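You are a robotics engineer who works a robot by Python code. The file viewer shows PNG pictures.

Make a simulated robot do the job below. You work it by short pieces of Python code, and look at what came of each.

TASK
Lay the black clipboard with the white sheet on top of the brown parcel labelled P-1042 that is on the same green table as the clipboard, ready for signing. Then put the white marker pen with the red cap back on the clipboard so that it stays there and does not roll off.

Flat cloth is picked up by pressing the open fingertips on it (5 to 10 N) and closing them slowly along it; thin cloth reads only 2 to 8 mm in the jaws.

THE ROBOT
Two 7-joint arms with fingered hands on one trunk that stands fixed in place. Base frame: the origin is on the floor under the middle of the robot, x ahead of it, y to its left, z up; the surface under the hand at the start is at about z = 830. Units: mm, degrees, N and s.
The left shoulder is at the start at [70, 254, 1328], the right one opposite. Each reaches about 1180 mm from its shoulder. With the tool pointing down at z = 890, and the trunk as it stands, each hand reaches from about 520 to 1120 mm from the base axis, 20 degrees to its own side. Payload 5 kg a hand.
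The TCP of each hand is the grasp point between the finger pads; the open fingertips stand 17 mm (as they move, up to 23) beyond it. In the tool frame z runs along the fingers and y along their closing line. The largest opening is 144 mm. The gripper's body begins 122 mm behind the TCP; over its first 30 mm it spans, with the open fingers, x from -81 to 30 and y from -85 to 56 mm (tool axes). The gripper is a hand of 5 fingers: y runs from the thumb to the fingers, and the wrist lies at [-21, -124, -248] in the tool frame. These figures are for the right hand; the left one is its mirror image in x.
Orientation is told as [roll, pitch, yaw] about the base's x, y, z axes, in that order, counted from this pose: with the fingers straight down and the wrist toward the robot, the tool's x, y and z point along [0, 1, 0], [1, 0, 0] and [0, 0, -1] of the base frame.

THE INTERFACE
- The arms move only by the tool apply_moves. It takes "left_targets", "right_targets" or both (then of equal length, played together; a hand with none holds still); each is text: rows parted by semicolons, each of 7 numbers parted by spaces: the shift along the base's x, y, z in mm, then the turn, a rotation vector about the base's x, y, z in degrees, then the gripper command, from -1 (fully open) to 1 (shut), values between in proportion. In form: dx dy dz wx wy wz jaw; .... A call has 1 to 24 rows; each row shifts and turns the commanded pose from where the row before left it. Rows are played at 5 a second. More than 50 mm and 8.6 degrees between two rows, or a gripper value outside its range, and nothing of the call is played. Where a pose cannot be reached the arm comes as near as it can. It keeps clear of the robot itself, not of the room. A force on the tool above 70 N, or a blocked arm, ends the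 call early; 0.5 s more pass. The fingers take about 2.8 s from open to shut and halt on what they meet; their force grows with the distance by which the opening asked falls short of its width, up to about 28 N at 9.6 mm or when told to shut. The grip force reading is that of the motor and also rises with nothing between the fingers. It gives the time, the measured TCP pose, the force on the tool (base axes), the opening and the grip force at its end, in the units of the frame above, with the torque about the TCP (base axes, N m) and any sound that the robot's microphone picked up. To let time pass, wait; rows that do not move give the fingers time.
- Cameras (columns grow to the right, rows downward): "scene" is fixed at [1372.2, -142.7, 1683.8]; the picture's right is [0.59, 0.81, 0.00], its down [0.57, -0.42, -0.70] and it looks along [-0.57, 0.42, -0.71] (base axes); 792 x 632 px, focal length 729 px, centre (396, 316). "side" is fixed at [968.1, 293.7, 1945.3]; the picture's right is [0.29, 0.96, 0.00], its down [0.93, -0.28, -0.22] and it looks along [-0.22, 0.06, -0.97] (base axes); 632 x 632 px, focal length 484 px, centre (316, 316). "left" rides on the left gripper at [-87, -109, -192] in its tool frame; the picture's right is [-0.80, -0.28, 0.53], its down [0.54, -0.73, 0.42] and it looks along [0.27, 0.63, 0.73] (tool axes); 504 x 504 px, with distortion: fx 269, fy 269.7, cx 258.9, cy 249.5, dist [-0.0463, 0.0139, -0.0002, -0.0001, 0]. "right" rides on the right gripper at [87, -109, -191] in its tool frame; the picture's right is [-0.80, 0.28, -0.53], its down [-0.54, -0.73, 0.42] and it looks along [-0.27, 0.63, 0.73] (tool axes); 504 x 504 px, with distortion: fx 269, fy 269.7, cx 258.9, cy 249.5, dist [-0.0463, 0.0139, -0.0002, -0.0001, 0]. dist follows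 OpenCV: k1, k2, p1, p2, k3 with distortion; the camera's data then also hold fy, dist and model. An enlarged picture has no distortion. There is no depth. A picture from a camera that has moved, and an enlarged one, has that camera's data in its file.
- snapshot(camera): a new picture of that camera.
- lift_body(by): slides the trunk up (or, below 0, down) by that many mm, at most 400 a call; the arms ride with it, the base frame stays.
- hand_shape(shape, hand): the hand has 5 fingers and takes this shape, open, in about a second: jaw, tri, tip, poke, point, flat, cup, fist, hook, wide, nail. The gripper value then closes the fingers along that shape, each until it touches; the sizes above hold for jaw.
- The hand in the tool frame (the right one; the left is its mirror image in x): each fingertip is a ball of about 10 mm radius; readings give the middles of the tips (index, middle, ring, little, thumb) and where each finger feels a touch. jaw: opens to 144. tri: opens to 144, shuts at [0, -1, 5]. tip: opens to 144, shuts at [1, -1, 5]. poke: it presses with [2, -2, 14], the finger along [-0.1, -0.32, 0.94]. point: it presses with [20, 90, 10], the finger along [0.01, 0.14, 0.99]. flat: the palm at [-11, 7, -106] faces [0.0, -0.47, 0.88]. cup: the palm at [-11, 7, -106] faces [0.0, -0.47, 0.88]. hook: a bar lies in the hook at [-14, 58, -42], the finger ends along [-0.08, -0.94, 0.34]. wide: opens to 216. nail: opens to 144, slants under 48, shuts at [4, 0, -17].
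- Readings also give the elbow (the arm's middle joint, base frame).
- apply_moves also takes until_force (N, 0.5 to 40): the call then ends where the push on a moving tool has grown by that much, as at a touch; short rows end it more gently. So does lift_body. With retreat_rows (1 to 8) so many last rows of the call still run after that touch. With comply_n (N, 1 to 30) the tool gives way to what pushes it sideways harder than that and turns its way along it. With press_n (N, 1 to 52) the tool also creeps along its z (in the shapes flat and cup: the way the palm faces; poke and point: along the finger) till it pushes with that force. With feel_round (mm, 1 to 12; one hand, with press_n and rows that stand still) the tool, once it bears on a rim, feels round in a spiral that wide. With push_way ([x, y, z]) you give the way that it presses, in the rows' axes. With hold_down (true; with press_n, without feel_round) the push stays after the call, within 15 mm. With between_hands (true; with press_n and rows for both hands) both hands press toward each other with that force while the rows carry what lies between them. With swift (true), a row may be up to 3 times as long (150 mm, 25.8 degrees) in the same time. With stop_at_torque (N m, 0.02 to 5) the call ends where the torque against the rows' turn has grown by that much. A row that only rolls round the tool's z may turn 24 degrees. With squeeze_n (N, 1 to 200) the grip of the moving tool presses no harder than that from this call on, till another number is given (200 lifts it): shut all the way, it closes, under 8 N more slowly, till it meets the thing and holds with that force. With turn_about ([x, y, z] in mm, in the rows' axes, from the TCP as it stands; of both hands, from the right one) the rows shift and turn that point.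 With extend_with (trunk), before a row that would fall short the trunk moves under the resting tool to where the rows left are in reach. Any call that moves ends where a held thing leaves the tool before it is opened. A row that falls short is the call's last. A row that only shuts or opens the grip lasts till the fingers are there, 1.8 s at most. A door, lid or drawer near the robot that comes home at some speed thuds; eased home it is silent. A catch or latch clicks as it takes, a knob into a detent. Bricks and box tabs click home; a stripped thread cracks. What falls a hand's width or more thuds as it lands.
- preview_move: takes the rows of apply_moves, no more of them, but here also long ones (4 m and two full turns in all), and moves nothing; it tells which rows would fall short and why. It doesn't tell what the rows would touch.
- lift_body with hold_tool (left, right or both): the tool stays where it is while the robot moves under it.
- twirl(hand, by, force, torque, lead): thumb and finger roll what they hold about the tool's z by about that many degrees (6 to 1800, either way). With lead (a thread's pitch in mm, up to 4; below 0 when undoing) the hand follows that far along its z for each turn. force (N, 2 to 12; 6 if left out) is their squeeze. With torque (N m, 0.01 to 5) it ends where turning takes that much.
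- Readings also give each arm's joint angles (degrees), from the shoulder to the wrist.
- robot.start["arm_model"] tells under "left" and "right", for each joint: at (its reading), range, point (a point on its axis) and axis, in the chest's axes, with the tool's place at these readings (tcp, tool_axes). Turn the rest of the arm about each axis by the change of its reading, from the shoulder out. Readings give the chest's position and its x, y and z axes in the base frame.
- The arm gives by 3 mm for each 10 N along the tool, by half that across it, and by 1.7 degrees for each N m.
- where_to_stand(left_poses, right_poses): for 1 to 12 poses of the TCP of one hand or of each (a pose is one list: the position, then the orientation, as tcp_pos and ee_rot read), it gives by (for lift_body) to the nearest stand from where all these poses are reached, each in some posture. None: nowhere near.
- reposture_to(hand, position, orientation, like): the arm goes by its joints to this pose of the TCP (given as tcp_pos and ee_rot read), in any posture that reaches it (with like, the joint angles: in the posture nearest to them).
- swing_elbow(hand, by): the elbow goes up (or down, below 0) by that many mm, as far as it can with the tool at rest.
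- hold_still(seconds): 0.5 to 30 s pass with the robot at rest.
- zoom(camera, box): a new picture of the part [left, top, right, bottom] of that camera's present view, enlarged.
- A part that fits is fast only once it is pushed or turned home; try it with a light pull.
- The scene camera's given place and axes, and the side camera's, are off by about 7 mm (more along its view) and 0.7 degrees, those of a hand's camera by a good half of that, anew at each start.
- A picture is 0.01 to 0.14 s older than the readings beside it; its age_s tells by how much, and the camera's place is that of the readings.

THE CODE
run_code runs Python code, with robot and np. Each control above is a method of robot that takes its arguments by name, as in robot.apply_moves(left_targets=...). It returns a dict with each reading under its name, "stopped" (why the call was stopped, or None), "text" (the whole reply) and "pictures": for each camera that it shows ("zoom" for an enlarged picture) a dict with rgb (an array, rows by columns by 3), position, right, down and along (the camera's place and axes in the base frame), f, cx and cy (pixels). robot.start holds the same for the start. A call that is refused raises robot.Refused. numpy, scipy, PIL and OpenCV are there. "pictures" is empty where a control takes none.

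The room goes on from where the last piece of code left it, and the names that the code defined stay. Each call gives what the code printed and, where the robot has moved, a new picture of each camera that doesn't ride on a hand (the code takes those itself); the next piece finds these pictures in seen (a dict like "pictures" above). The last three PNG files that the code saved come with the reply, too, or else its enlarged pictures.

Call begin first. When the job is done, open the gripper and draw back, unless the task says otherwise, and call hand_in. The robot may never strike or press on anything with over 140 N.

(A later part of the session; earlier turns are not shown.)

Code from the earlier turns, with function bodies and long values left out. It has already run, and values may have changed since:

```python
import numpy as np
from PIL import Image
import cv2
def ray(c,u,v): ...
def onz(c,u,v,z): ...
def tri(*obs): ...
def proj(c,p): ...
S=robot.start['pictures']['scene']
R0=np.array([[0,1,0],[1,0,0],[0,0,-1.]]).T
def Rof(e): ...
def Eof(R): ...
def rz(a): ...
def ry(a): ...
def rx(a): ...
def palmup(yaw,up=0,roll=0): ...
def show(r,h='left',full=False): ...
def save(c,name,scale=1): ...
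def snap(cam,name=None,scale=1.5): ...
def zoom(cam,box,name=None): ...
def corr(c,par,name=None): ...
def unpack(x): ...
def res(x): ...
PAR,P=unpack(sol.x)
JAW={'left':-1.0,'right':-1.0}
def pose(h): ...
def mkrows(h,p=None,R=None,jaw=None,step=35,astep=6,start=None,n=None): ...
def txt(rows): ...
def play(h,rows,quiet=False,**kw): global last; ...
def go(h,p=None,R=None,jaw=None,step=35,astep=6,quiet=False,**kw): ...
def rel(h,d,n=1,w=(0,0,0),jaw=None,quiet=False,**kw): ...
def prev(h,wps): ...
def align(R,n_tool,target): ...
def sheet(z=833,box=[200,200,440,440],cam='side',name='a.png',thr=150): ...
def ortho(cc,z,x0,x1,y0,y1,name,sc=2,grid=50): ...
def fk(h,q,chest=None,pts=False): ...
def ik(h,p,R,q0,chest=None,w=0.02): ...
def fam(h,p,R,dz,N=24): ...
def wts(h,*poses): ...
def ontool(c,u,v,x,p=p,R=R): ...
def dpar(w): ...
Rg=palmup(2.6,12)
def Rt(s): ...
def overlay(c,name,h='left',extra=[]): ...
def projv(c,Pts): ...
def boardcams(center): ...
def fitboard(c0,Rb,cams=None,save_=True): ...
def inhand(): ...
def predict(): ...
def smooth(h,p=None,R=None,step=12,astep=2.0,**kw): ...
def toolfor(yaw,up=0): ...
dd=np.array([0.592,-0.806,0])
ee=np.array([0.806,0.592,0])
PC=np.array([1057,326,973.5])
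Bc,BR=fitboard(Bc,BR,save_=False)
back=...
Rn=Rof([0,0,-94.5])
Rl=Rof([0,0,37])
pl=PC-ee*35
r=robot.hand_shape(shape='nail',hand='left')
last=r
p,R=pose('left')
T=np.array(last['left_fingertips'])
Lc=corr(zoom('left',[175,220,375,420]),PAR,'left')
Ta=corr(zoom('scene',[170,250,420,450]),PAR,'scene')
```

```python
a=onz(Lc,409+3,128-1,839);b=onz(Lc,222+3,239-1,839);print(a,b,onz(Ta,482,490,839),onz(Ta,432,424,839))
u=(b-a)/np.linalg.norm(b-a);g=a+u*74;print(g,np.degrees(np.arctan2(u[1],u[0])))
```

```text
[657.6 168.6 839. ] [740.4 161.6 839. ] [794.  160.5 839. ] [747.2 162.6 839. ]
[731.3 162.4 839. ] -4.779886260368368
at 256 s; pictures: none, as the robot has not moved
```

```python
Rn2=rx(-1.2)@Rof([0,0,-94.8])
go('left',[734.3,162.2,842],Rn2,step=8)
r=rel('left',[0,0,-22],n=11,until_force=3)
Lc=corr(zoom('left',[175,220,375,420]),PAR,'left');overlay(Lc,'b.png')
if 'force' in (r['stopped'] or '') and r['left_tcp_pos'][2]<830:
    r=rel('left',[0,0,0],n=6,jaw=1,squeeze_n=5,press_n=3)
    print(r['left_fingertips'])
    r=rel('left',[0,0,14],n=4)
    print(r['left_fingertips'])
    r=robot.hold_still(seconds=3);last=r;show(r)
Lc=corr(zoom('left',[175,220,375,420]),PAR,'left');overlay(Lc,'c.png')
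Ta=corr(zoom('scene',[170,250,420,450]),PAR,'scene');overlay(Ta,'a.png')
```

```text
257.7 stopped: None
  tcp_pos [736.1, 163.9, 840.5]; ee_rot [0.2, -0.8, -94.6]; contact_force [0.1, 0.3, 0.6]; ft_torque [0.01, -0.01, -0.01]; opening 29.3; finger_force 0.0; joint angles [43.2, 31.2, -42.0, 80.6, 82.5, -82.0, -65.5]; elbow [374.1, 473.0, 1049.0]
  | left joints allow a turn about the tool's z of: [120.0, -170.0]
260.1 stopped: stopped in row 10 (left hand): the force on the tool changed by as much as was asked; the commanded pose now lies on the row's line, as far along as the tool got
  tcp_pos [735.0, 162.2, 824.6]; ee_rot [0.2, -0.9, -94.7]; contact_force [0.6, -0.2, -0.1]; ft_torque [-0.03, 0.02, -0.03]; opening 29.4; finger_force 0.0; joint angles [42.5, 30.7, -42.2, 79.5, 82.0, -81.1, -66.6]; elbow [366.6, 473.3, 1044.0]
  | left_touch: [[-7.9, 21.0, -5.2], -, -, -, -]
  | left joints allow a turn about the tool's z of: [120.0, -180.0]
  | stopped in row 10 (left hand): the force on the tool changed by as much as was asked; the commanded pose now lies on the row's line, as far along as the tool got
262.9 stopped: None
  tcp_pos [734.8, 162.5, 824.6]; ee_rot [0.2, -0.9, -94.6]; contact_force [1.4, -1.4, 2.1]; ft_torque [0.04, 0.04, 0.02]; opening 12.5; finger_force 5.5; joint angles [42.5, 30.8, -42.2, 79.5, 82.1, -81.1, -66.6]; elbow [369.2, 473.4, 1043.5]
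  | left_touch: [[-5.4, 8.4, -12.4], -, -, -, [-3.3, -9.7, -15.6]]
  | left joints allow a turn about the tool's z of: [120.0, -180.0]
[[-4.7, 16.5, -16.6], [12.4, -3.7, -81.2], [35.2, -8.2, -89.7], [51.4, -7.6, -98.4], [-2.7, -18.4, -18.2]]
264.1 stopped: None
  tcp_pos [736.4, 162.9, 837.2]; ee_rot [0.3, -0.8, -94.6]; contact_force [-0.1, -0.4, -0.1]; ft_torque [-0.01, 0.01, 0.0]; opening 12.1; finger_force 5.3; joint angles [43.0, 31.1, -42.0, 80.4, 82.3, -81.8, -65.7]; elbow [371.8, 475.7, 1047.4]
  | left_touch: [[-3.0, 7.4, -15.6], -, -, -, [-3.2, -9.1, -16.4]]
  | left joints allow a turn about the tool's z of: [120.0, -170.0]
[[-4.7, 16.5, -16.6], [12.4, -3.7, -81.2], [35.2, -8.2, -89.7], [51.4, -7.6, -98.4], [-2.7, -18.4, -18.2]]
267.1 stopped: None
  tcp_pos [736.4, 163.0, 836.9]; ee_rot [0.2, -0.8, -94.6]; contact_force [-0.6, 0.4, -0.9]; ft_torque [-0.02, 0.04, 0.0]; opening 12.1; finger_force 4.9; joint angles [43.0, 31.1, -42.0, 80.4, 82.3, -81.9, -65.7]; elbow [371.8, 475.7, 1047.4]
  | left_touch: [[-3.3, 8.3, -15.9], -, -, -, [-4.2, -9.2, -16.2]]
at 267 s; pictures: scene, side, b.png, c.png, a.png
```

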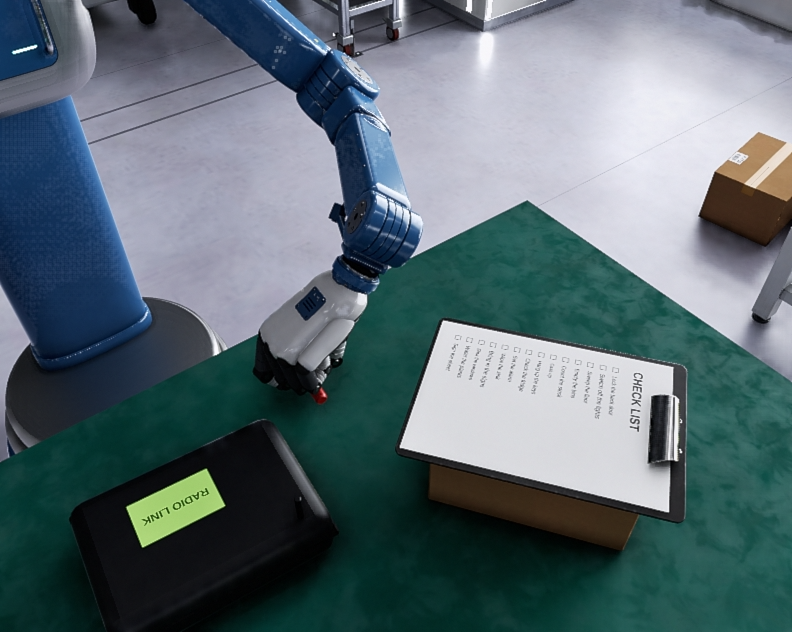

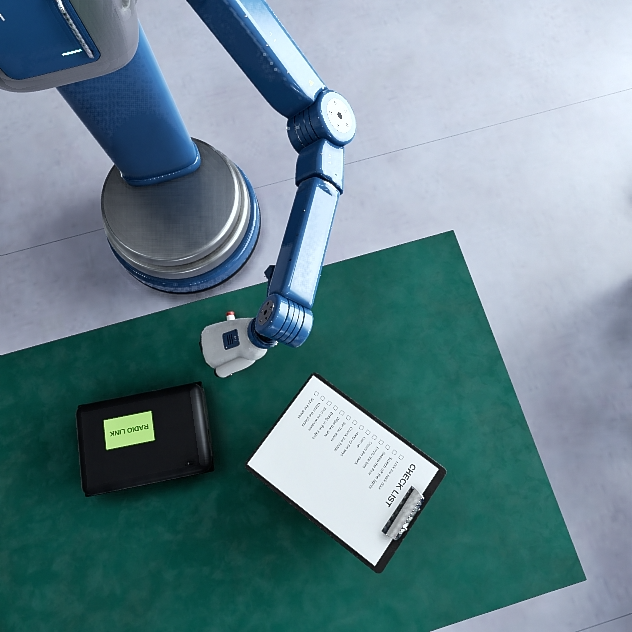

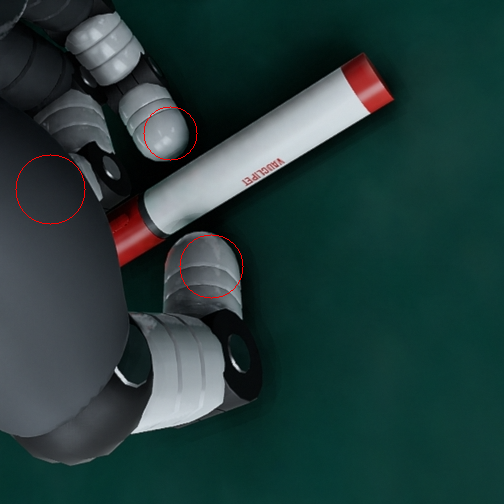

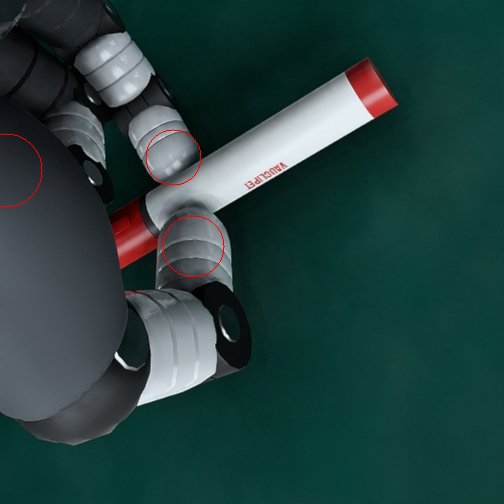

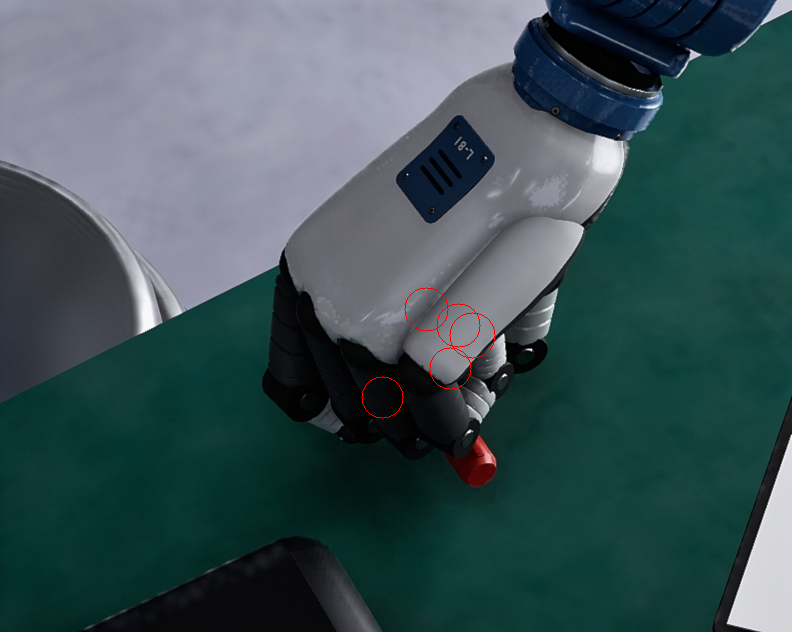

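```python
def st(r): print(r['clock'],r['stopped'],r['left_tcp_pos'],r['left_ee_rot'],r['left_opening'],r['left_finger_force'],r.get('left_touch'))
def RN(yaw): return rz(yaw+94.8)@Rn2
for p_,y_ in (([738,185,842],-50),([740,195,842],-5),([742,200,842],37)):
    r=smooth('left',p_,RN(y_),step=8,astep=3.5,quiet=True);st(r)
    if r['stopped']:break
Lc=corr(zoom('left',[175,220,375,420]),PAR,'left');overlay(Lc,'c.png')
prev('left',[([765,215,1002],RN(37)),(pl+[0,0,28],RN(37)),(pl-[0,0,5],RN(37))])
```

```text
270.5 None [737.2, 185.1, 841.9] [0.2, -1.5, -50.3] 12.0 4.7 [[-4.1, 9.0, -16.4], None, None, None, [-3.0, -8.0, -15.1]]
273.9 None [738.6, 192.9, 842.5] [0.1, -0.9, -4.9] 12.0 5.6 [[-4.3, 8.1, -16.0], None, None, None, [-3.5, -9.1, -15.7]]
277.0 None [742.8, 200.3, 841.8] [0.0, -1.8, 36.7] 12.0 4.7 [[-4.8, 7.6, -14.3], None, None, None, [-2.7, -9.5, -16.1]]
every row is in reach
left fingertips at the last pose, as now bent (base frame): [[1043.0, 312.0, 986.0], [1017.0, 312.0, 1051.0], [1000.0, 329.0, 1061.0], [989.0, 341.0, 1068.0], [1016.0, 292.0, 987.0]]
at 277 s; pictures: scene, side, c.png
```

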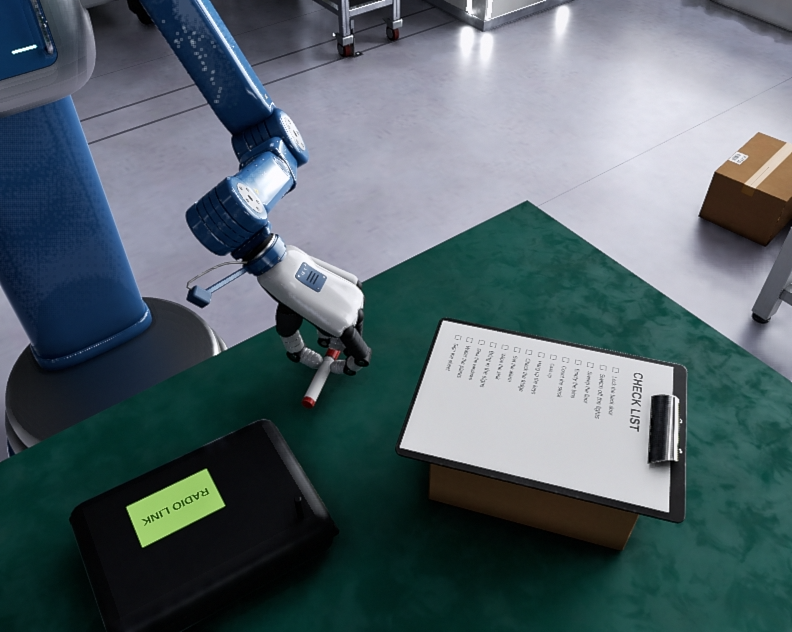

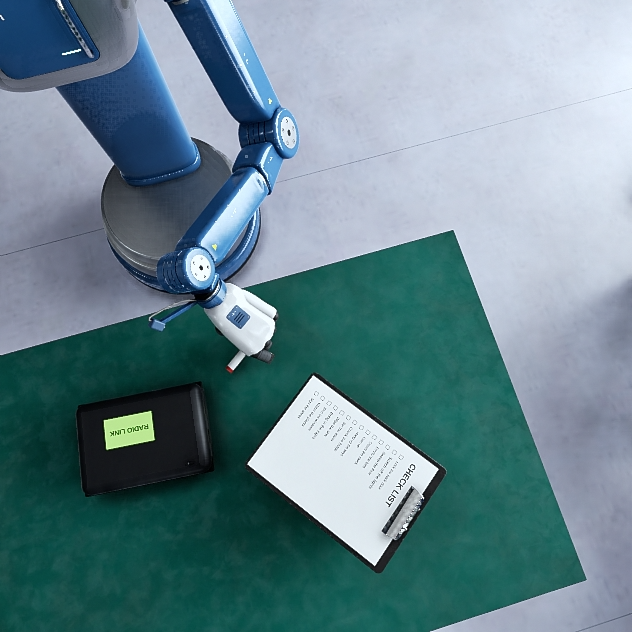

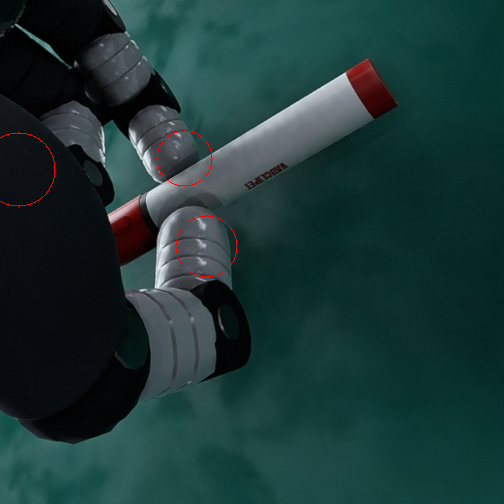

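```python
r=smooth('left',[760,212,1004],RN(37),step=9,quiet=True);st(r)
if not r['stopped']:
    r=smooth('left',[900,260,1002],RN(37),step=10,quiet=True);st(r)
if not r['stopped']:
    r=smooth('left',pl+[0,0,24],RN(37),step=10,quiet=True);st(r)
show(r)
Lc=corr(zoom('left',[175,220,375,420]),PAR,'left');overlay(Lc,'c.png')
Ta=corr(zoom('scene',[390,300,700,548]),PAR,'scene');overlay(Ta,'a.png')
```

```text
282.3 None [759.9, 215.1, 1004.8] [-0.1, -0.9, 37.5] 12.0 5.1 [[-4.4, 8.1, -14.4], None, None, None, [-2.9, -8.6, -15.5]]
286.0 None [900.5, 259.4, 1000.6] [0.4, -0.9, 36.6] 12.2 5.1 [[-4.0, 7.9, -16.3], None, None, None, [-3.1, -8.2, -15.4]]
289.6 None [1029.1, 303.9, 999.7] [-0.2, -1.3, 37.2] 12.2 5.0 [[-4.0, 7.6, -16.3], None, None, None, [-3.5, -9.3, -15.0]]
289.6 stopped: None
  tcp_pos [1029.1, 303.9, 999.7]; ee_rot [-0.2, -1.3, 37.2]; contact_force [0.9, -1.1, 0.8]; ft_torque [0.01, -0.07, 0.0]; opening 12.2; finger_force 5.0; joint angles [61.4, 9.6, -22.6, 52.5, -2.5, -82.7, 46.4]; elbow [490.8, 317.3, 1137.5]
  | left_touch: [[-4.0, 7.6, -16.3], -, -, -, [-3.5, -9.3, -15.0]]
  | left joints allow a turn about the tool's z of: [80.0, -30.0]
at 290 s; pictures: scene, side, c.png, a.png
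```

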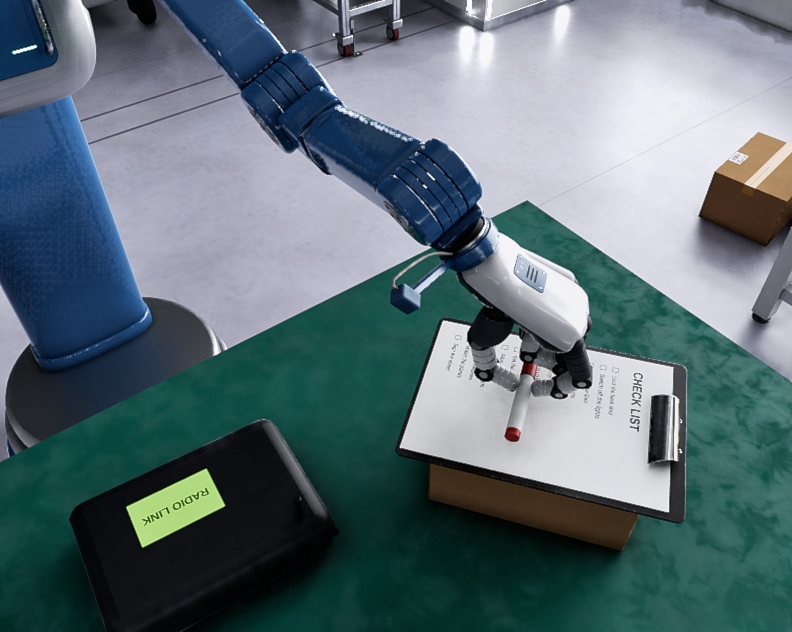

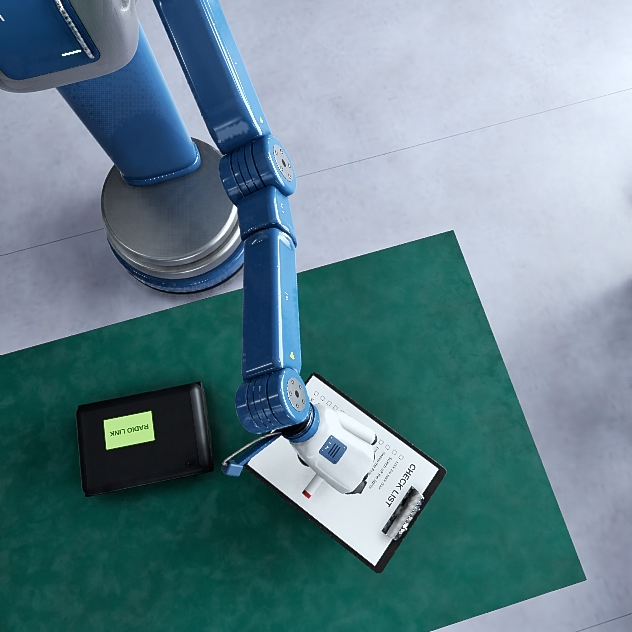

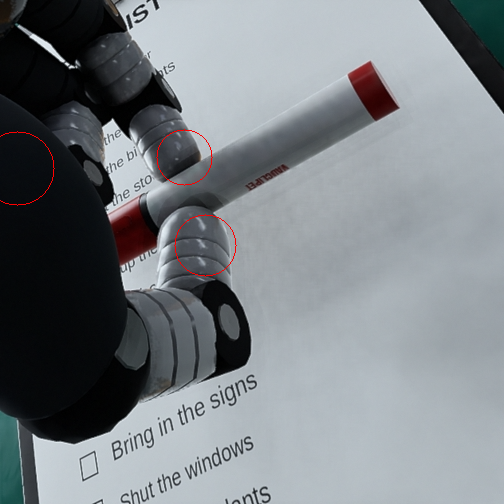

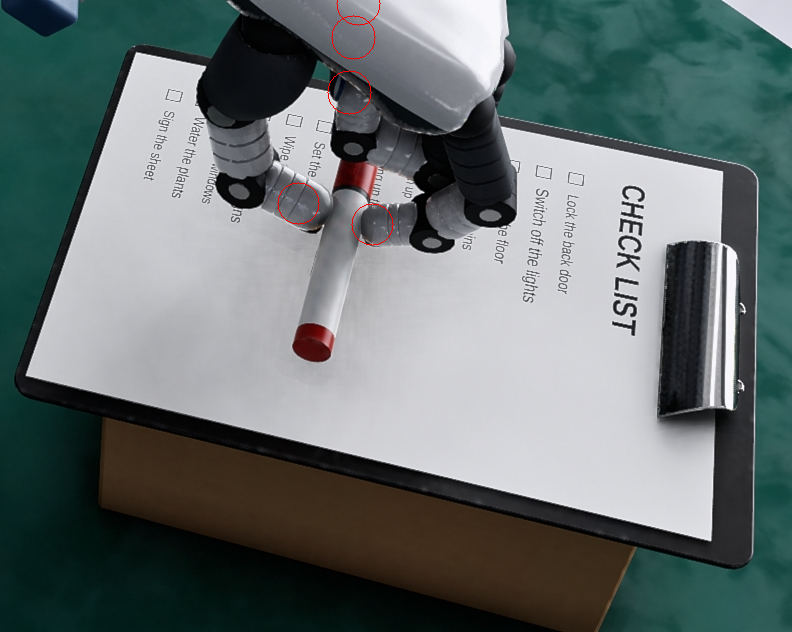

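```python
r=smooth('left',pl+ee*14+[0,0,10],RN(37),step=4,quiet=True);st(r)
r=rel('left',[0,0,-18],n=18,until_force=1.5)
r=robot.hold_still(seconds=0.6);last=r;show(r)
Ta=corr(zoom('scene',[440,330,640,490]),PAR,'scene');save(Ta,'a.png')
Lc=corr(zoom('left',[175,220,375,420]),PAR,'left');save(Lc,'c.png')
```

```text
291.6 None [1040.1, 313.7, 982.9] [-0.2, -1.4, 37.2] 12.2 4.9 [[-4.2, 8.2, -15.4], None, None, None, [-2.8, -8.9, -15.7]]
294.5 stopped: stopped in row 12 (left hand): the force on the tool changed by as much as was asked; the commanded pose now lies on the row's line, as far along as the tool got
  tcp_pos [1039.4, 314.0, 972.7]; ee_rot [-0.2, -1.4, 37.2]; contact_force [-0.5, -0.7, 1.4]; ft_torque [-0.04, 0.01, 0.0]; opening 12.5; finger_force 5.5; joint angles [61.7, 9.1, -22.6, 47.7, -2.8, -78.3, 46.7]; elbow [492.5, 315.1, 1143.3]
  | left_touch: [[-3.9, 7.3, -16.1], -, -, -, [-3.7, -8.9, -16.6]]
  | left joints allow a turn about the tool's z of: [70.0, -30.0]
  | stopped in row 12 (left hand): the force on the tool changed by as much as was asked; the commanded pose now lies on the row's line, as far along as the tool got
295.1 stopped: None
  tcp_pos [1039.3, 314.0, 972.7]; ee_rot [-0.2, -1.4, 37.2]; contact_force [0.3, 0.7, 1.6]; ft_torque [-0.03, 0.02, 0.0]; opening 12.5; finger_force 4.5; joint angles [61.7, 9.1, -22.6, 47.7, -2.8, -78.3, 46.7]; elbow [492.5, 315.1, 1143.3]
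  | left_touch: [[-3.6, 8.0, -15.3], -, -, -, [-3.3, -8.3, -15.5]]
at 295 s; pictures: scene, side, a.png, c.png
```

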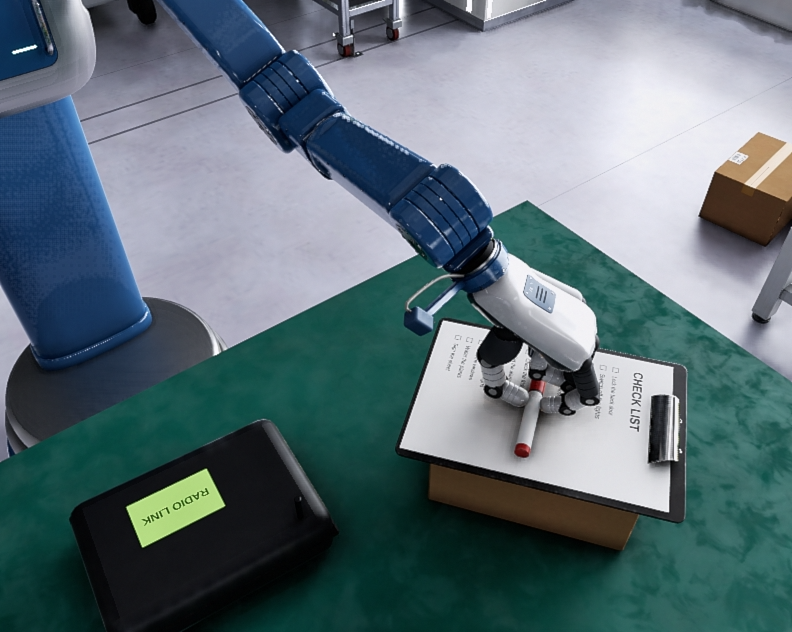

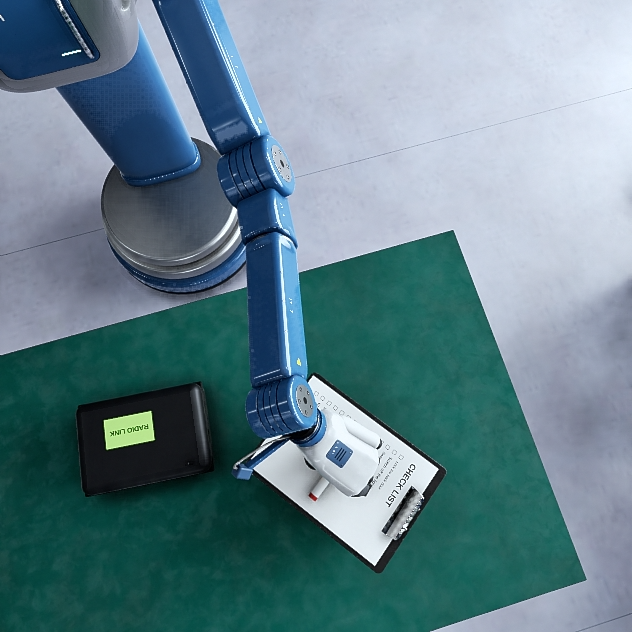

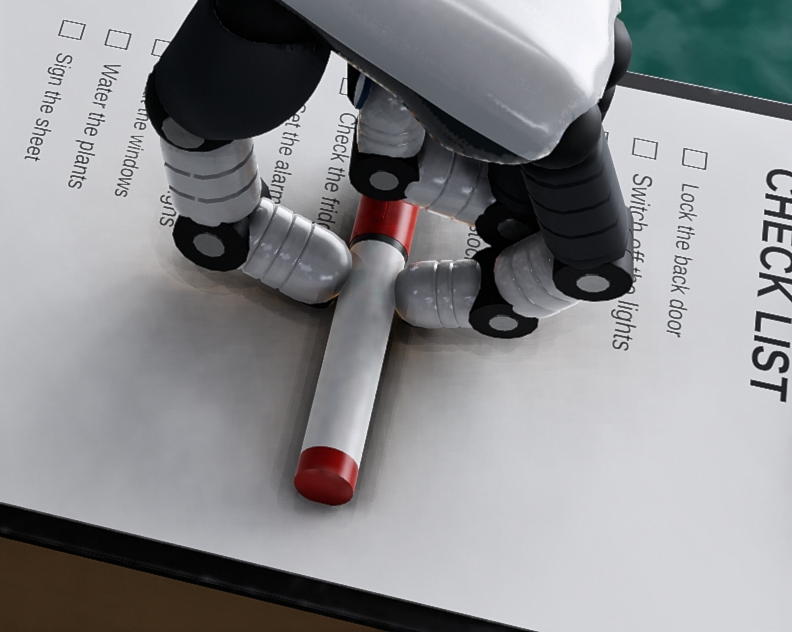

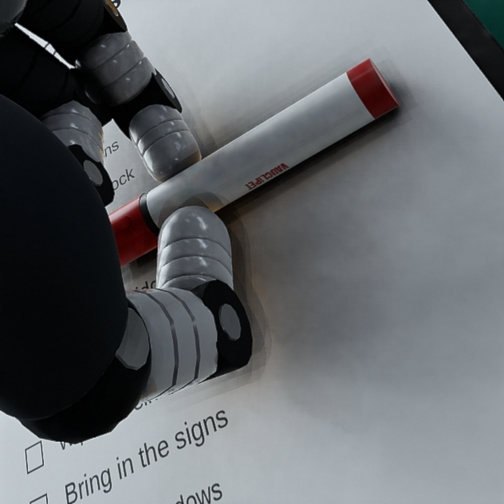

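```python
for j in [0.81,0.75,0.68,0.60,0.52]:
    r=rel('left',[0,0,0],n=2,jaw=j,quiet=True);print(j,r['left_opening'],r.get('left_touch'),r['left_contact_force'])
Ta=corr(zoom('scene',[440,330,640,490]),PAR,'scene');save(Ta,'a.png')
r=robot.hold_still(seconds=4);last=r
Tb=corr(zoom('scene',[440,330,640,490]),PAR,'scene');save(Tb,'b.png')
Lc=corr(zoom('left',[175,220,375,420]),PAR,'left');save(Lc,'c.png')
```

```text
0.81 13.8 [[-3.8, 6.3, -17.1], None, None, None, [-3.1, -9.0, -16.0]] [0.6, -0.3, 0.5]
0.75 16.8 None [-0.7, 0.3, 0.1]
0.68 20.9 None [0.0, -0.1, 0.3]
0.6 29.2 None [-0.9, 0.5, 0.2]
0.52 34.4 None [0.0, -0.3, 1.0]
at 303 s; pictures: scene, side, a.png, b.png, c.png
```

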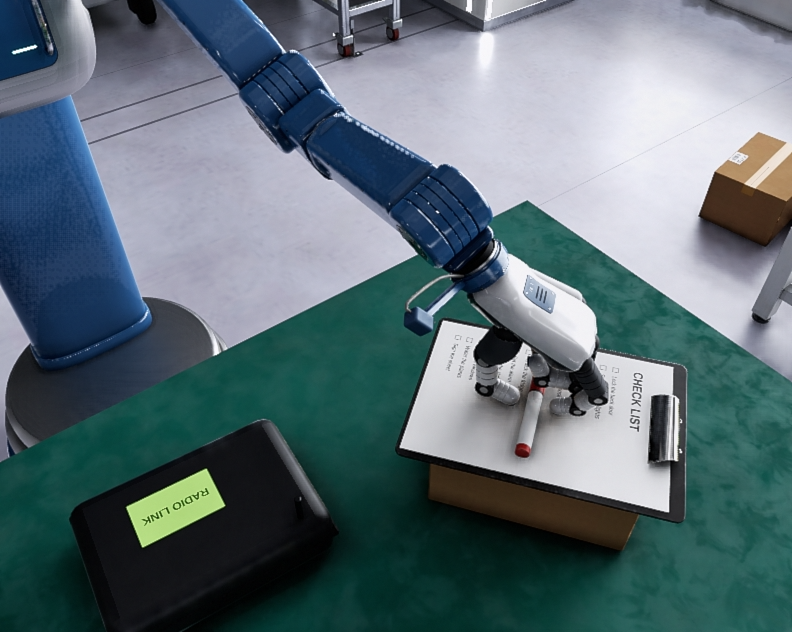

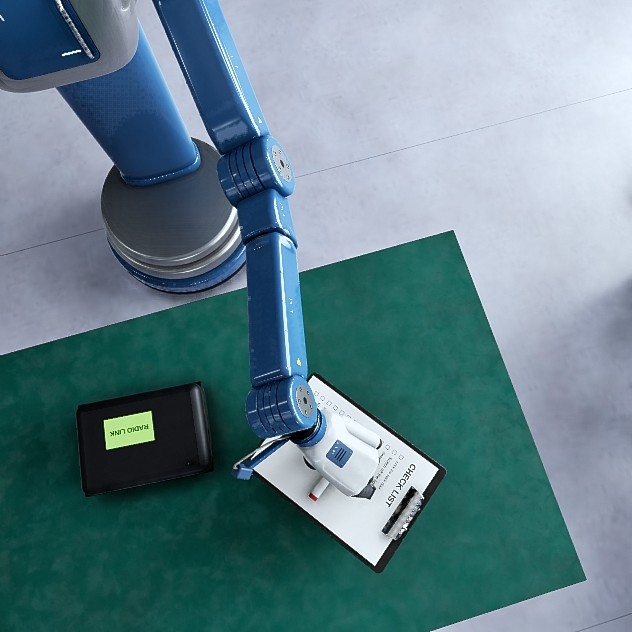

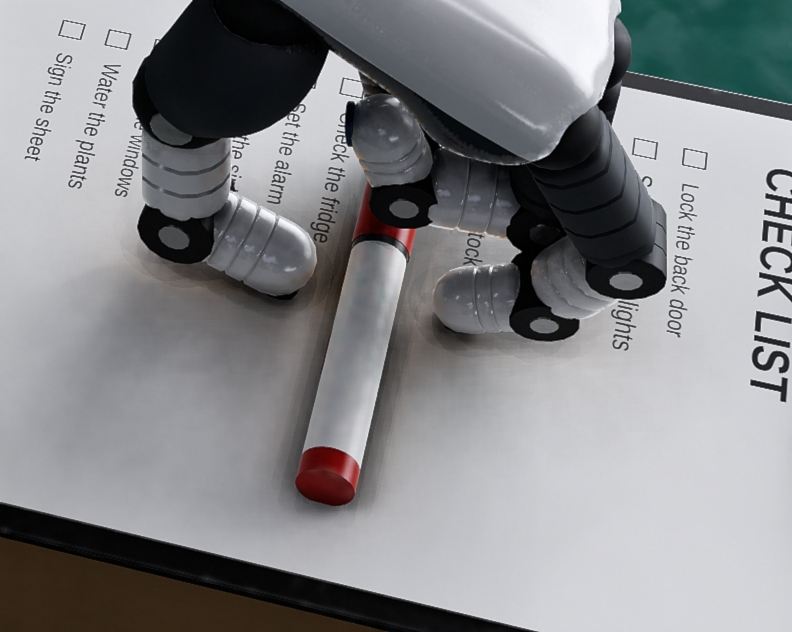

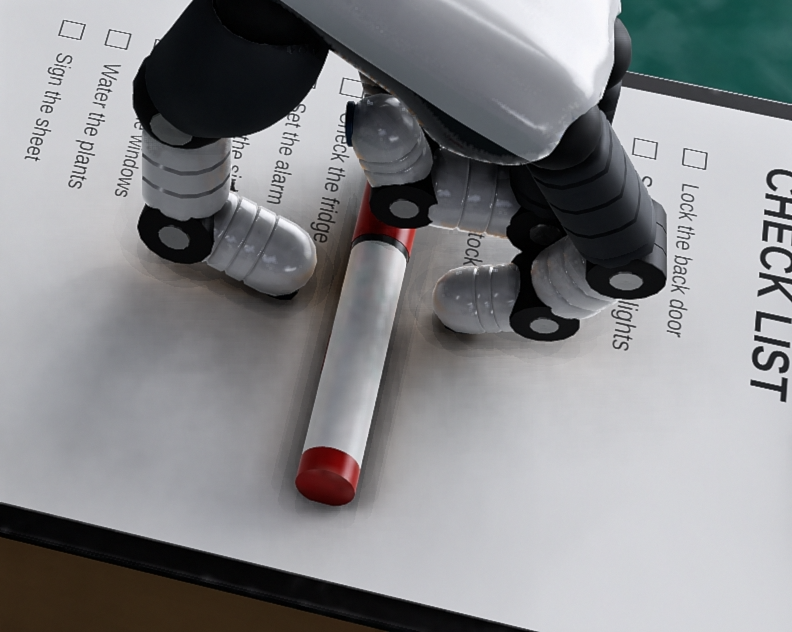

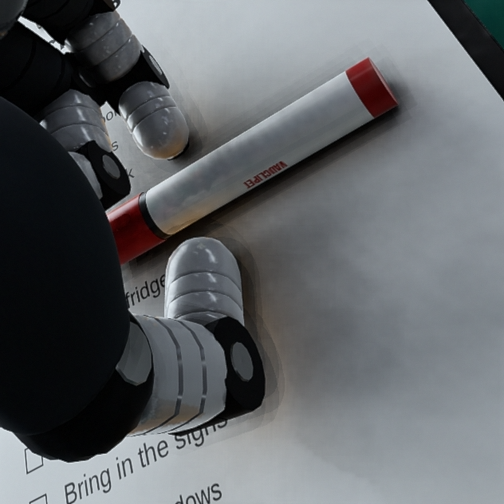

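```python
rel('left',[0,0,36],n=6,quiet=True)
rel('left',[-20,0,80],n=5,quiet=True)
go('left',[640,560,1130],R0,step=30,quiet=True)
r=robot.hand_shape(shape='jaw',hand='left');last=r
r=robot.hand_shape(shape='jaw',hand='right');last=r
JAW['left']=JAW['right']=-1
r=robot.apply_moves(left_targets='0 0 0 0 0 0 -1; 0 0 0 0 0 0 -1',right_targets='0 0 0 0 0 0 -1; 0 0 0 0 0 0 -1');last=r
show(r,'left');show(r,'right')
def red(c):
    im=np.asarray(c['rgb']).astype(int);m=(im[...,0]>90)&(im[...,0]>2.2*im[...,1])&(im[...,0]>2.2*im[...,2])
    n,l,s,ce=cv2.connectedComponentsWithStats(m.astype('uint8'))
    return [(int(s[i,4]),ce[i].round(1)) for i in range(1,n) if s[i,4]>80]
A1=zoom('side',[235,360,460,585]);print(red(A1))
r=robot.hold_still(seconds=15);last=r
A2=zoom('side',[235,360,460,585]);print(red(A2))
Bc,BR=fitboard(Bc,BR,save_=False);print((Bc-PC)@dd,(Bc-PC)@ee)
save(A2,'a.png');B2=zoom('scene',[385,300,705,556],'b.png')
now=robot.snapshot(camera='scene')['pictures']['scene']
Image.fromarray(((np.asarray(now['rgb']).astype(float)+np.asarray(S['rgb']))/2).astype('uint8')).save('c.png')
```

```text
313.4 stopped: None
  tcp_pos [637.8, 560.2, 1131.1]; ee_rot [-0.3, 0.1, -0.5]; contact_force [0.0, 0.4, 0.3]; ft_torque [-0.01, -0.03, 0.02]; opening 137.2; finger_force 0.1; joint angles [20.3, 52.4, 15.3, 113.9, 55.5, -99.3, 9.9]; elbow [195.8, 629.8, 1085.5]
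  | left joints allow a turn about the tool's z of: [190.0, -60.0]
  | right joints allow a turn about the tool's z of: [160.0, -200.0]
313.4 stopped: None
  tcp_pos [600.7, -249.6, 1251.1]; ee_rot [-0.2, -0.1, 29.9]; contact_force [0.3, -0.4, -0.9]; ft_torque [0.02, 0.0, 0.01]; opening 137.4; finger_force 0.0; joint angles [84.7, 66.2, -59.0, 127.2, 84.8, -80.2, 31.1]; elbow [285.4, -670.0, 1331.8]
  | left joints allow a turn about the tool's z of: [190.0, -60.0]
  | right joints allow a turn about the tool's z of: [160.0, -200.0]
[(1261, array([320.4, 253.8])), (197, array([221.1, 387.1]))]
[(1289, array([320.1, 253.9])), (200, array([221.1, 387. ]))]
sheet centre [1050.5  323.1  979. ] yaw -52.8 far-edge-up -0.3 clip-end-up 0.1 med res 0.38 n 176
-1.5128390624497878 -6.98530118588327
at 330 s; pictures: scene, side, a.png, b.png, c.png
```

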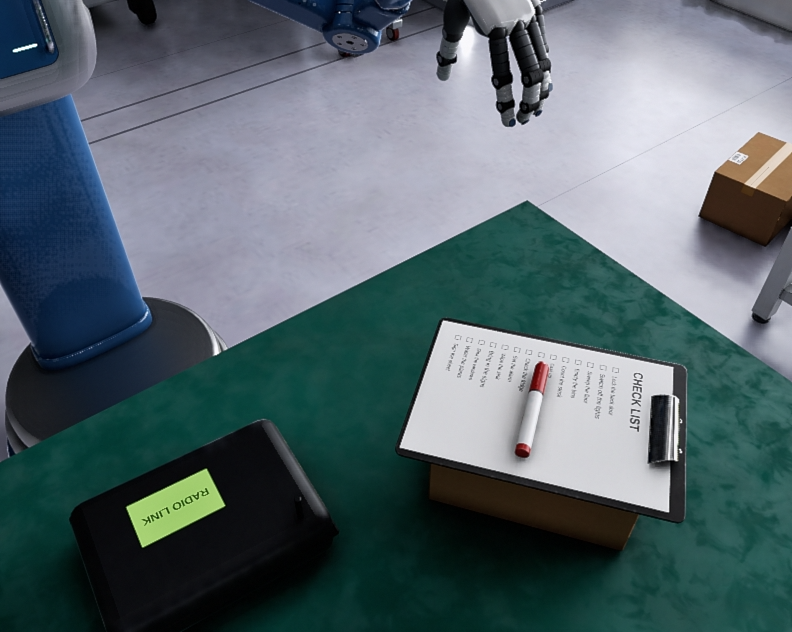

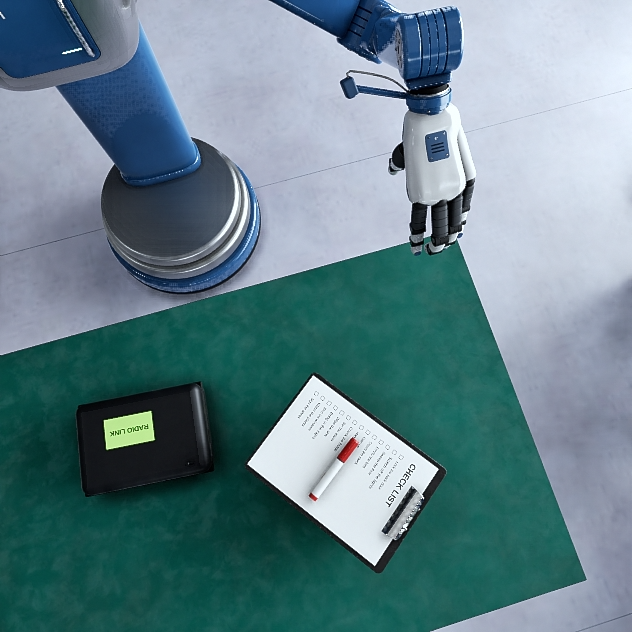

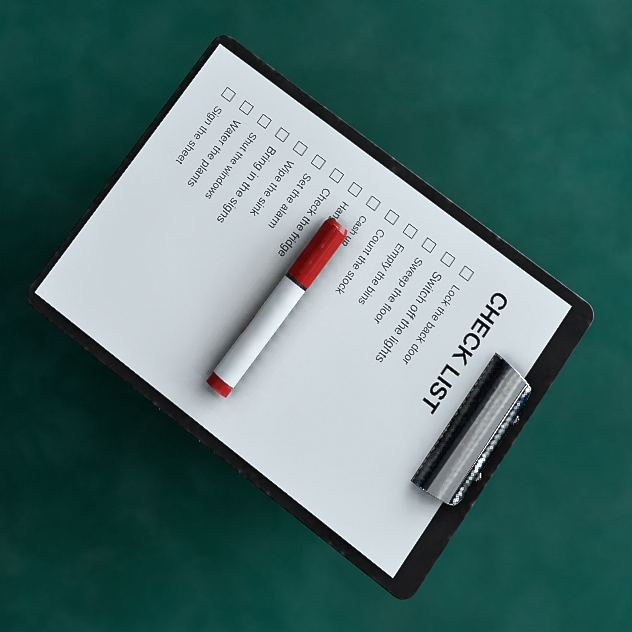

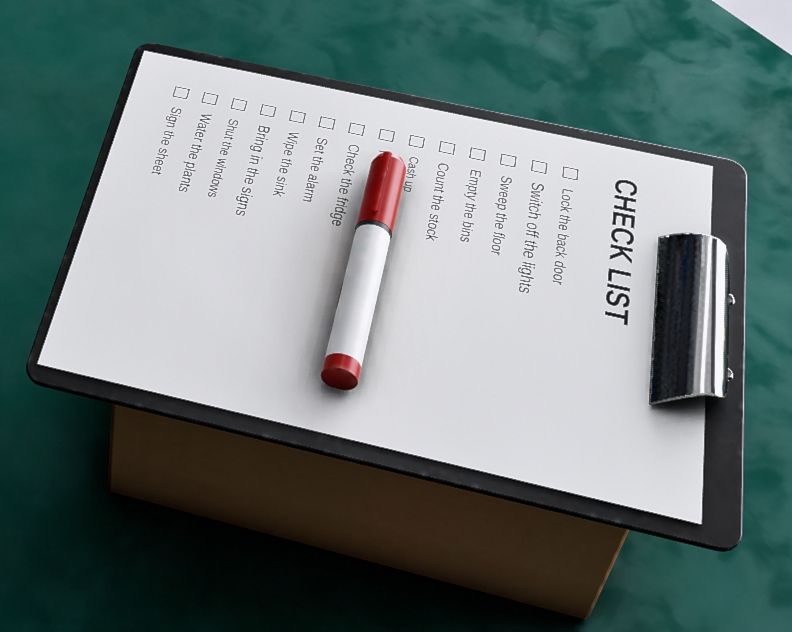

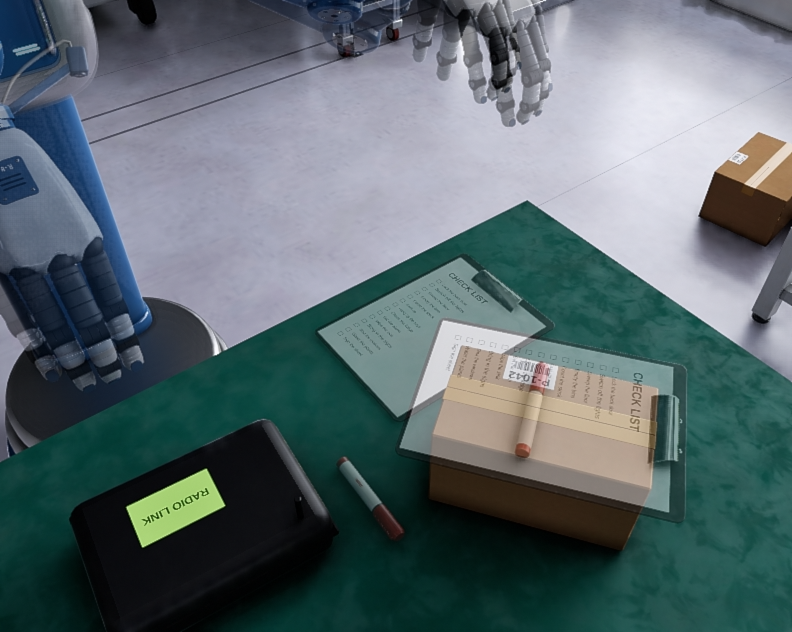

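Request:
hand_in()

```text
Handed in.
```

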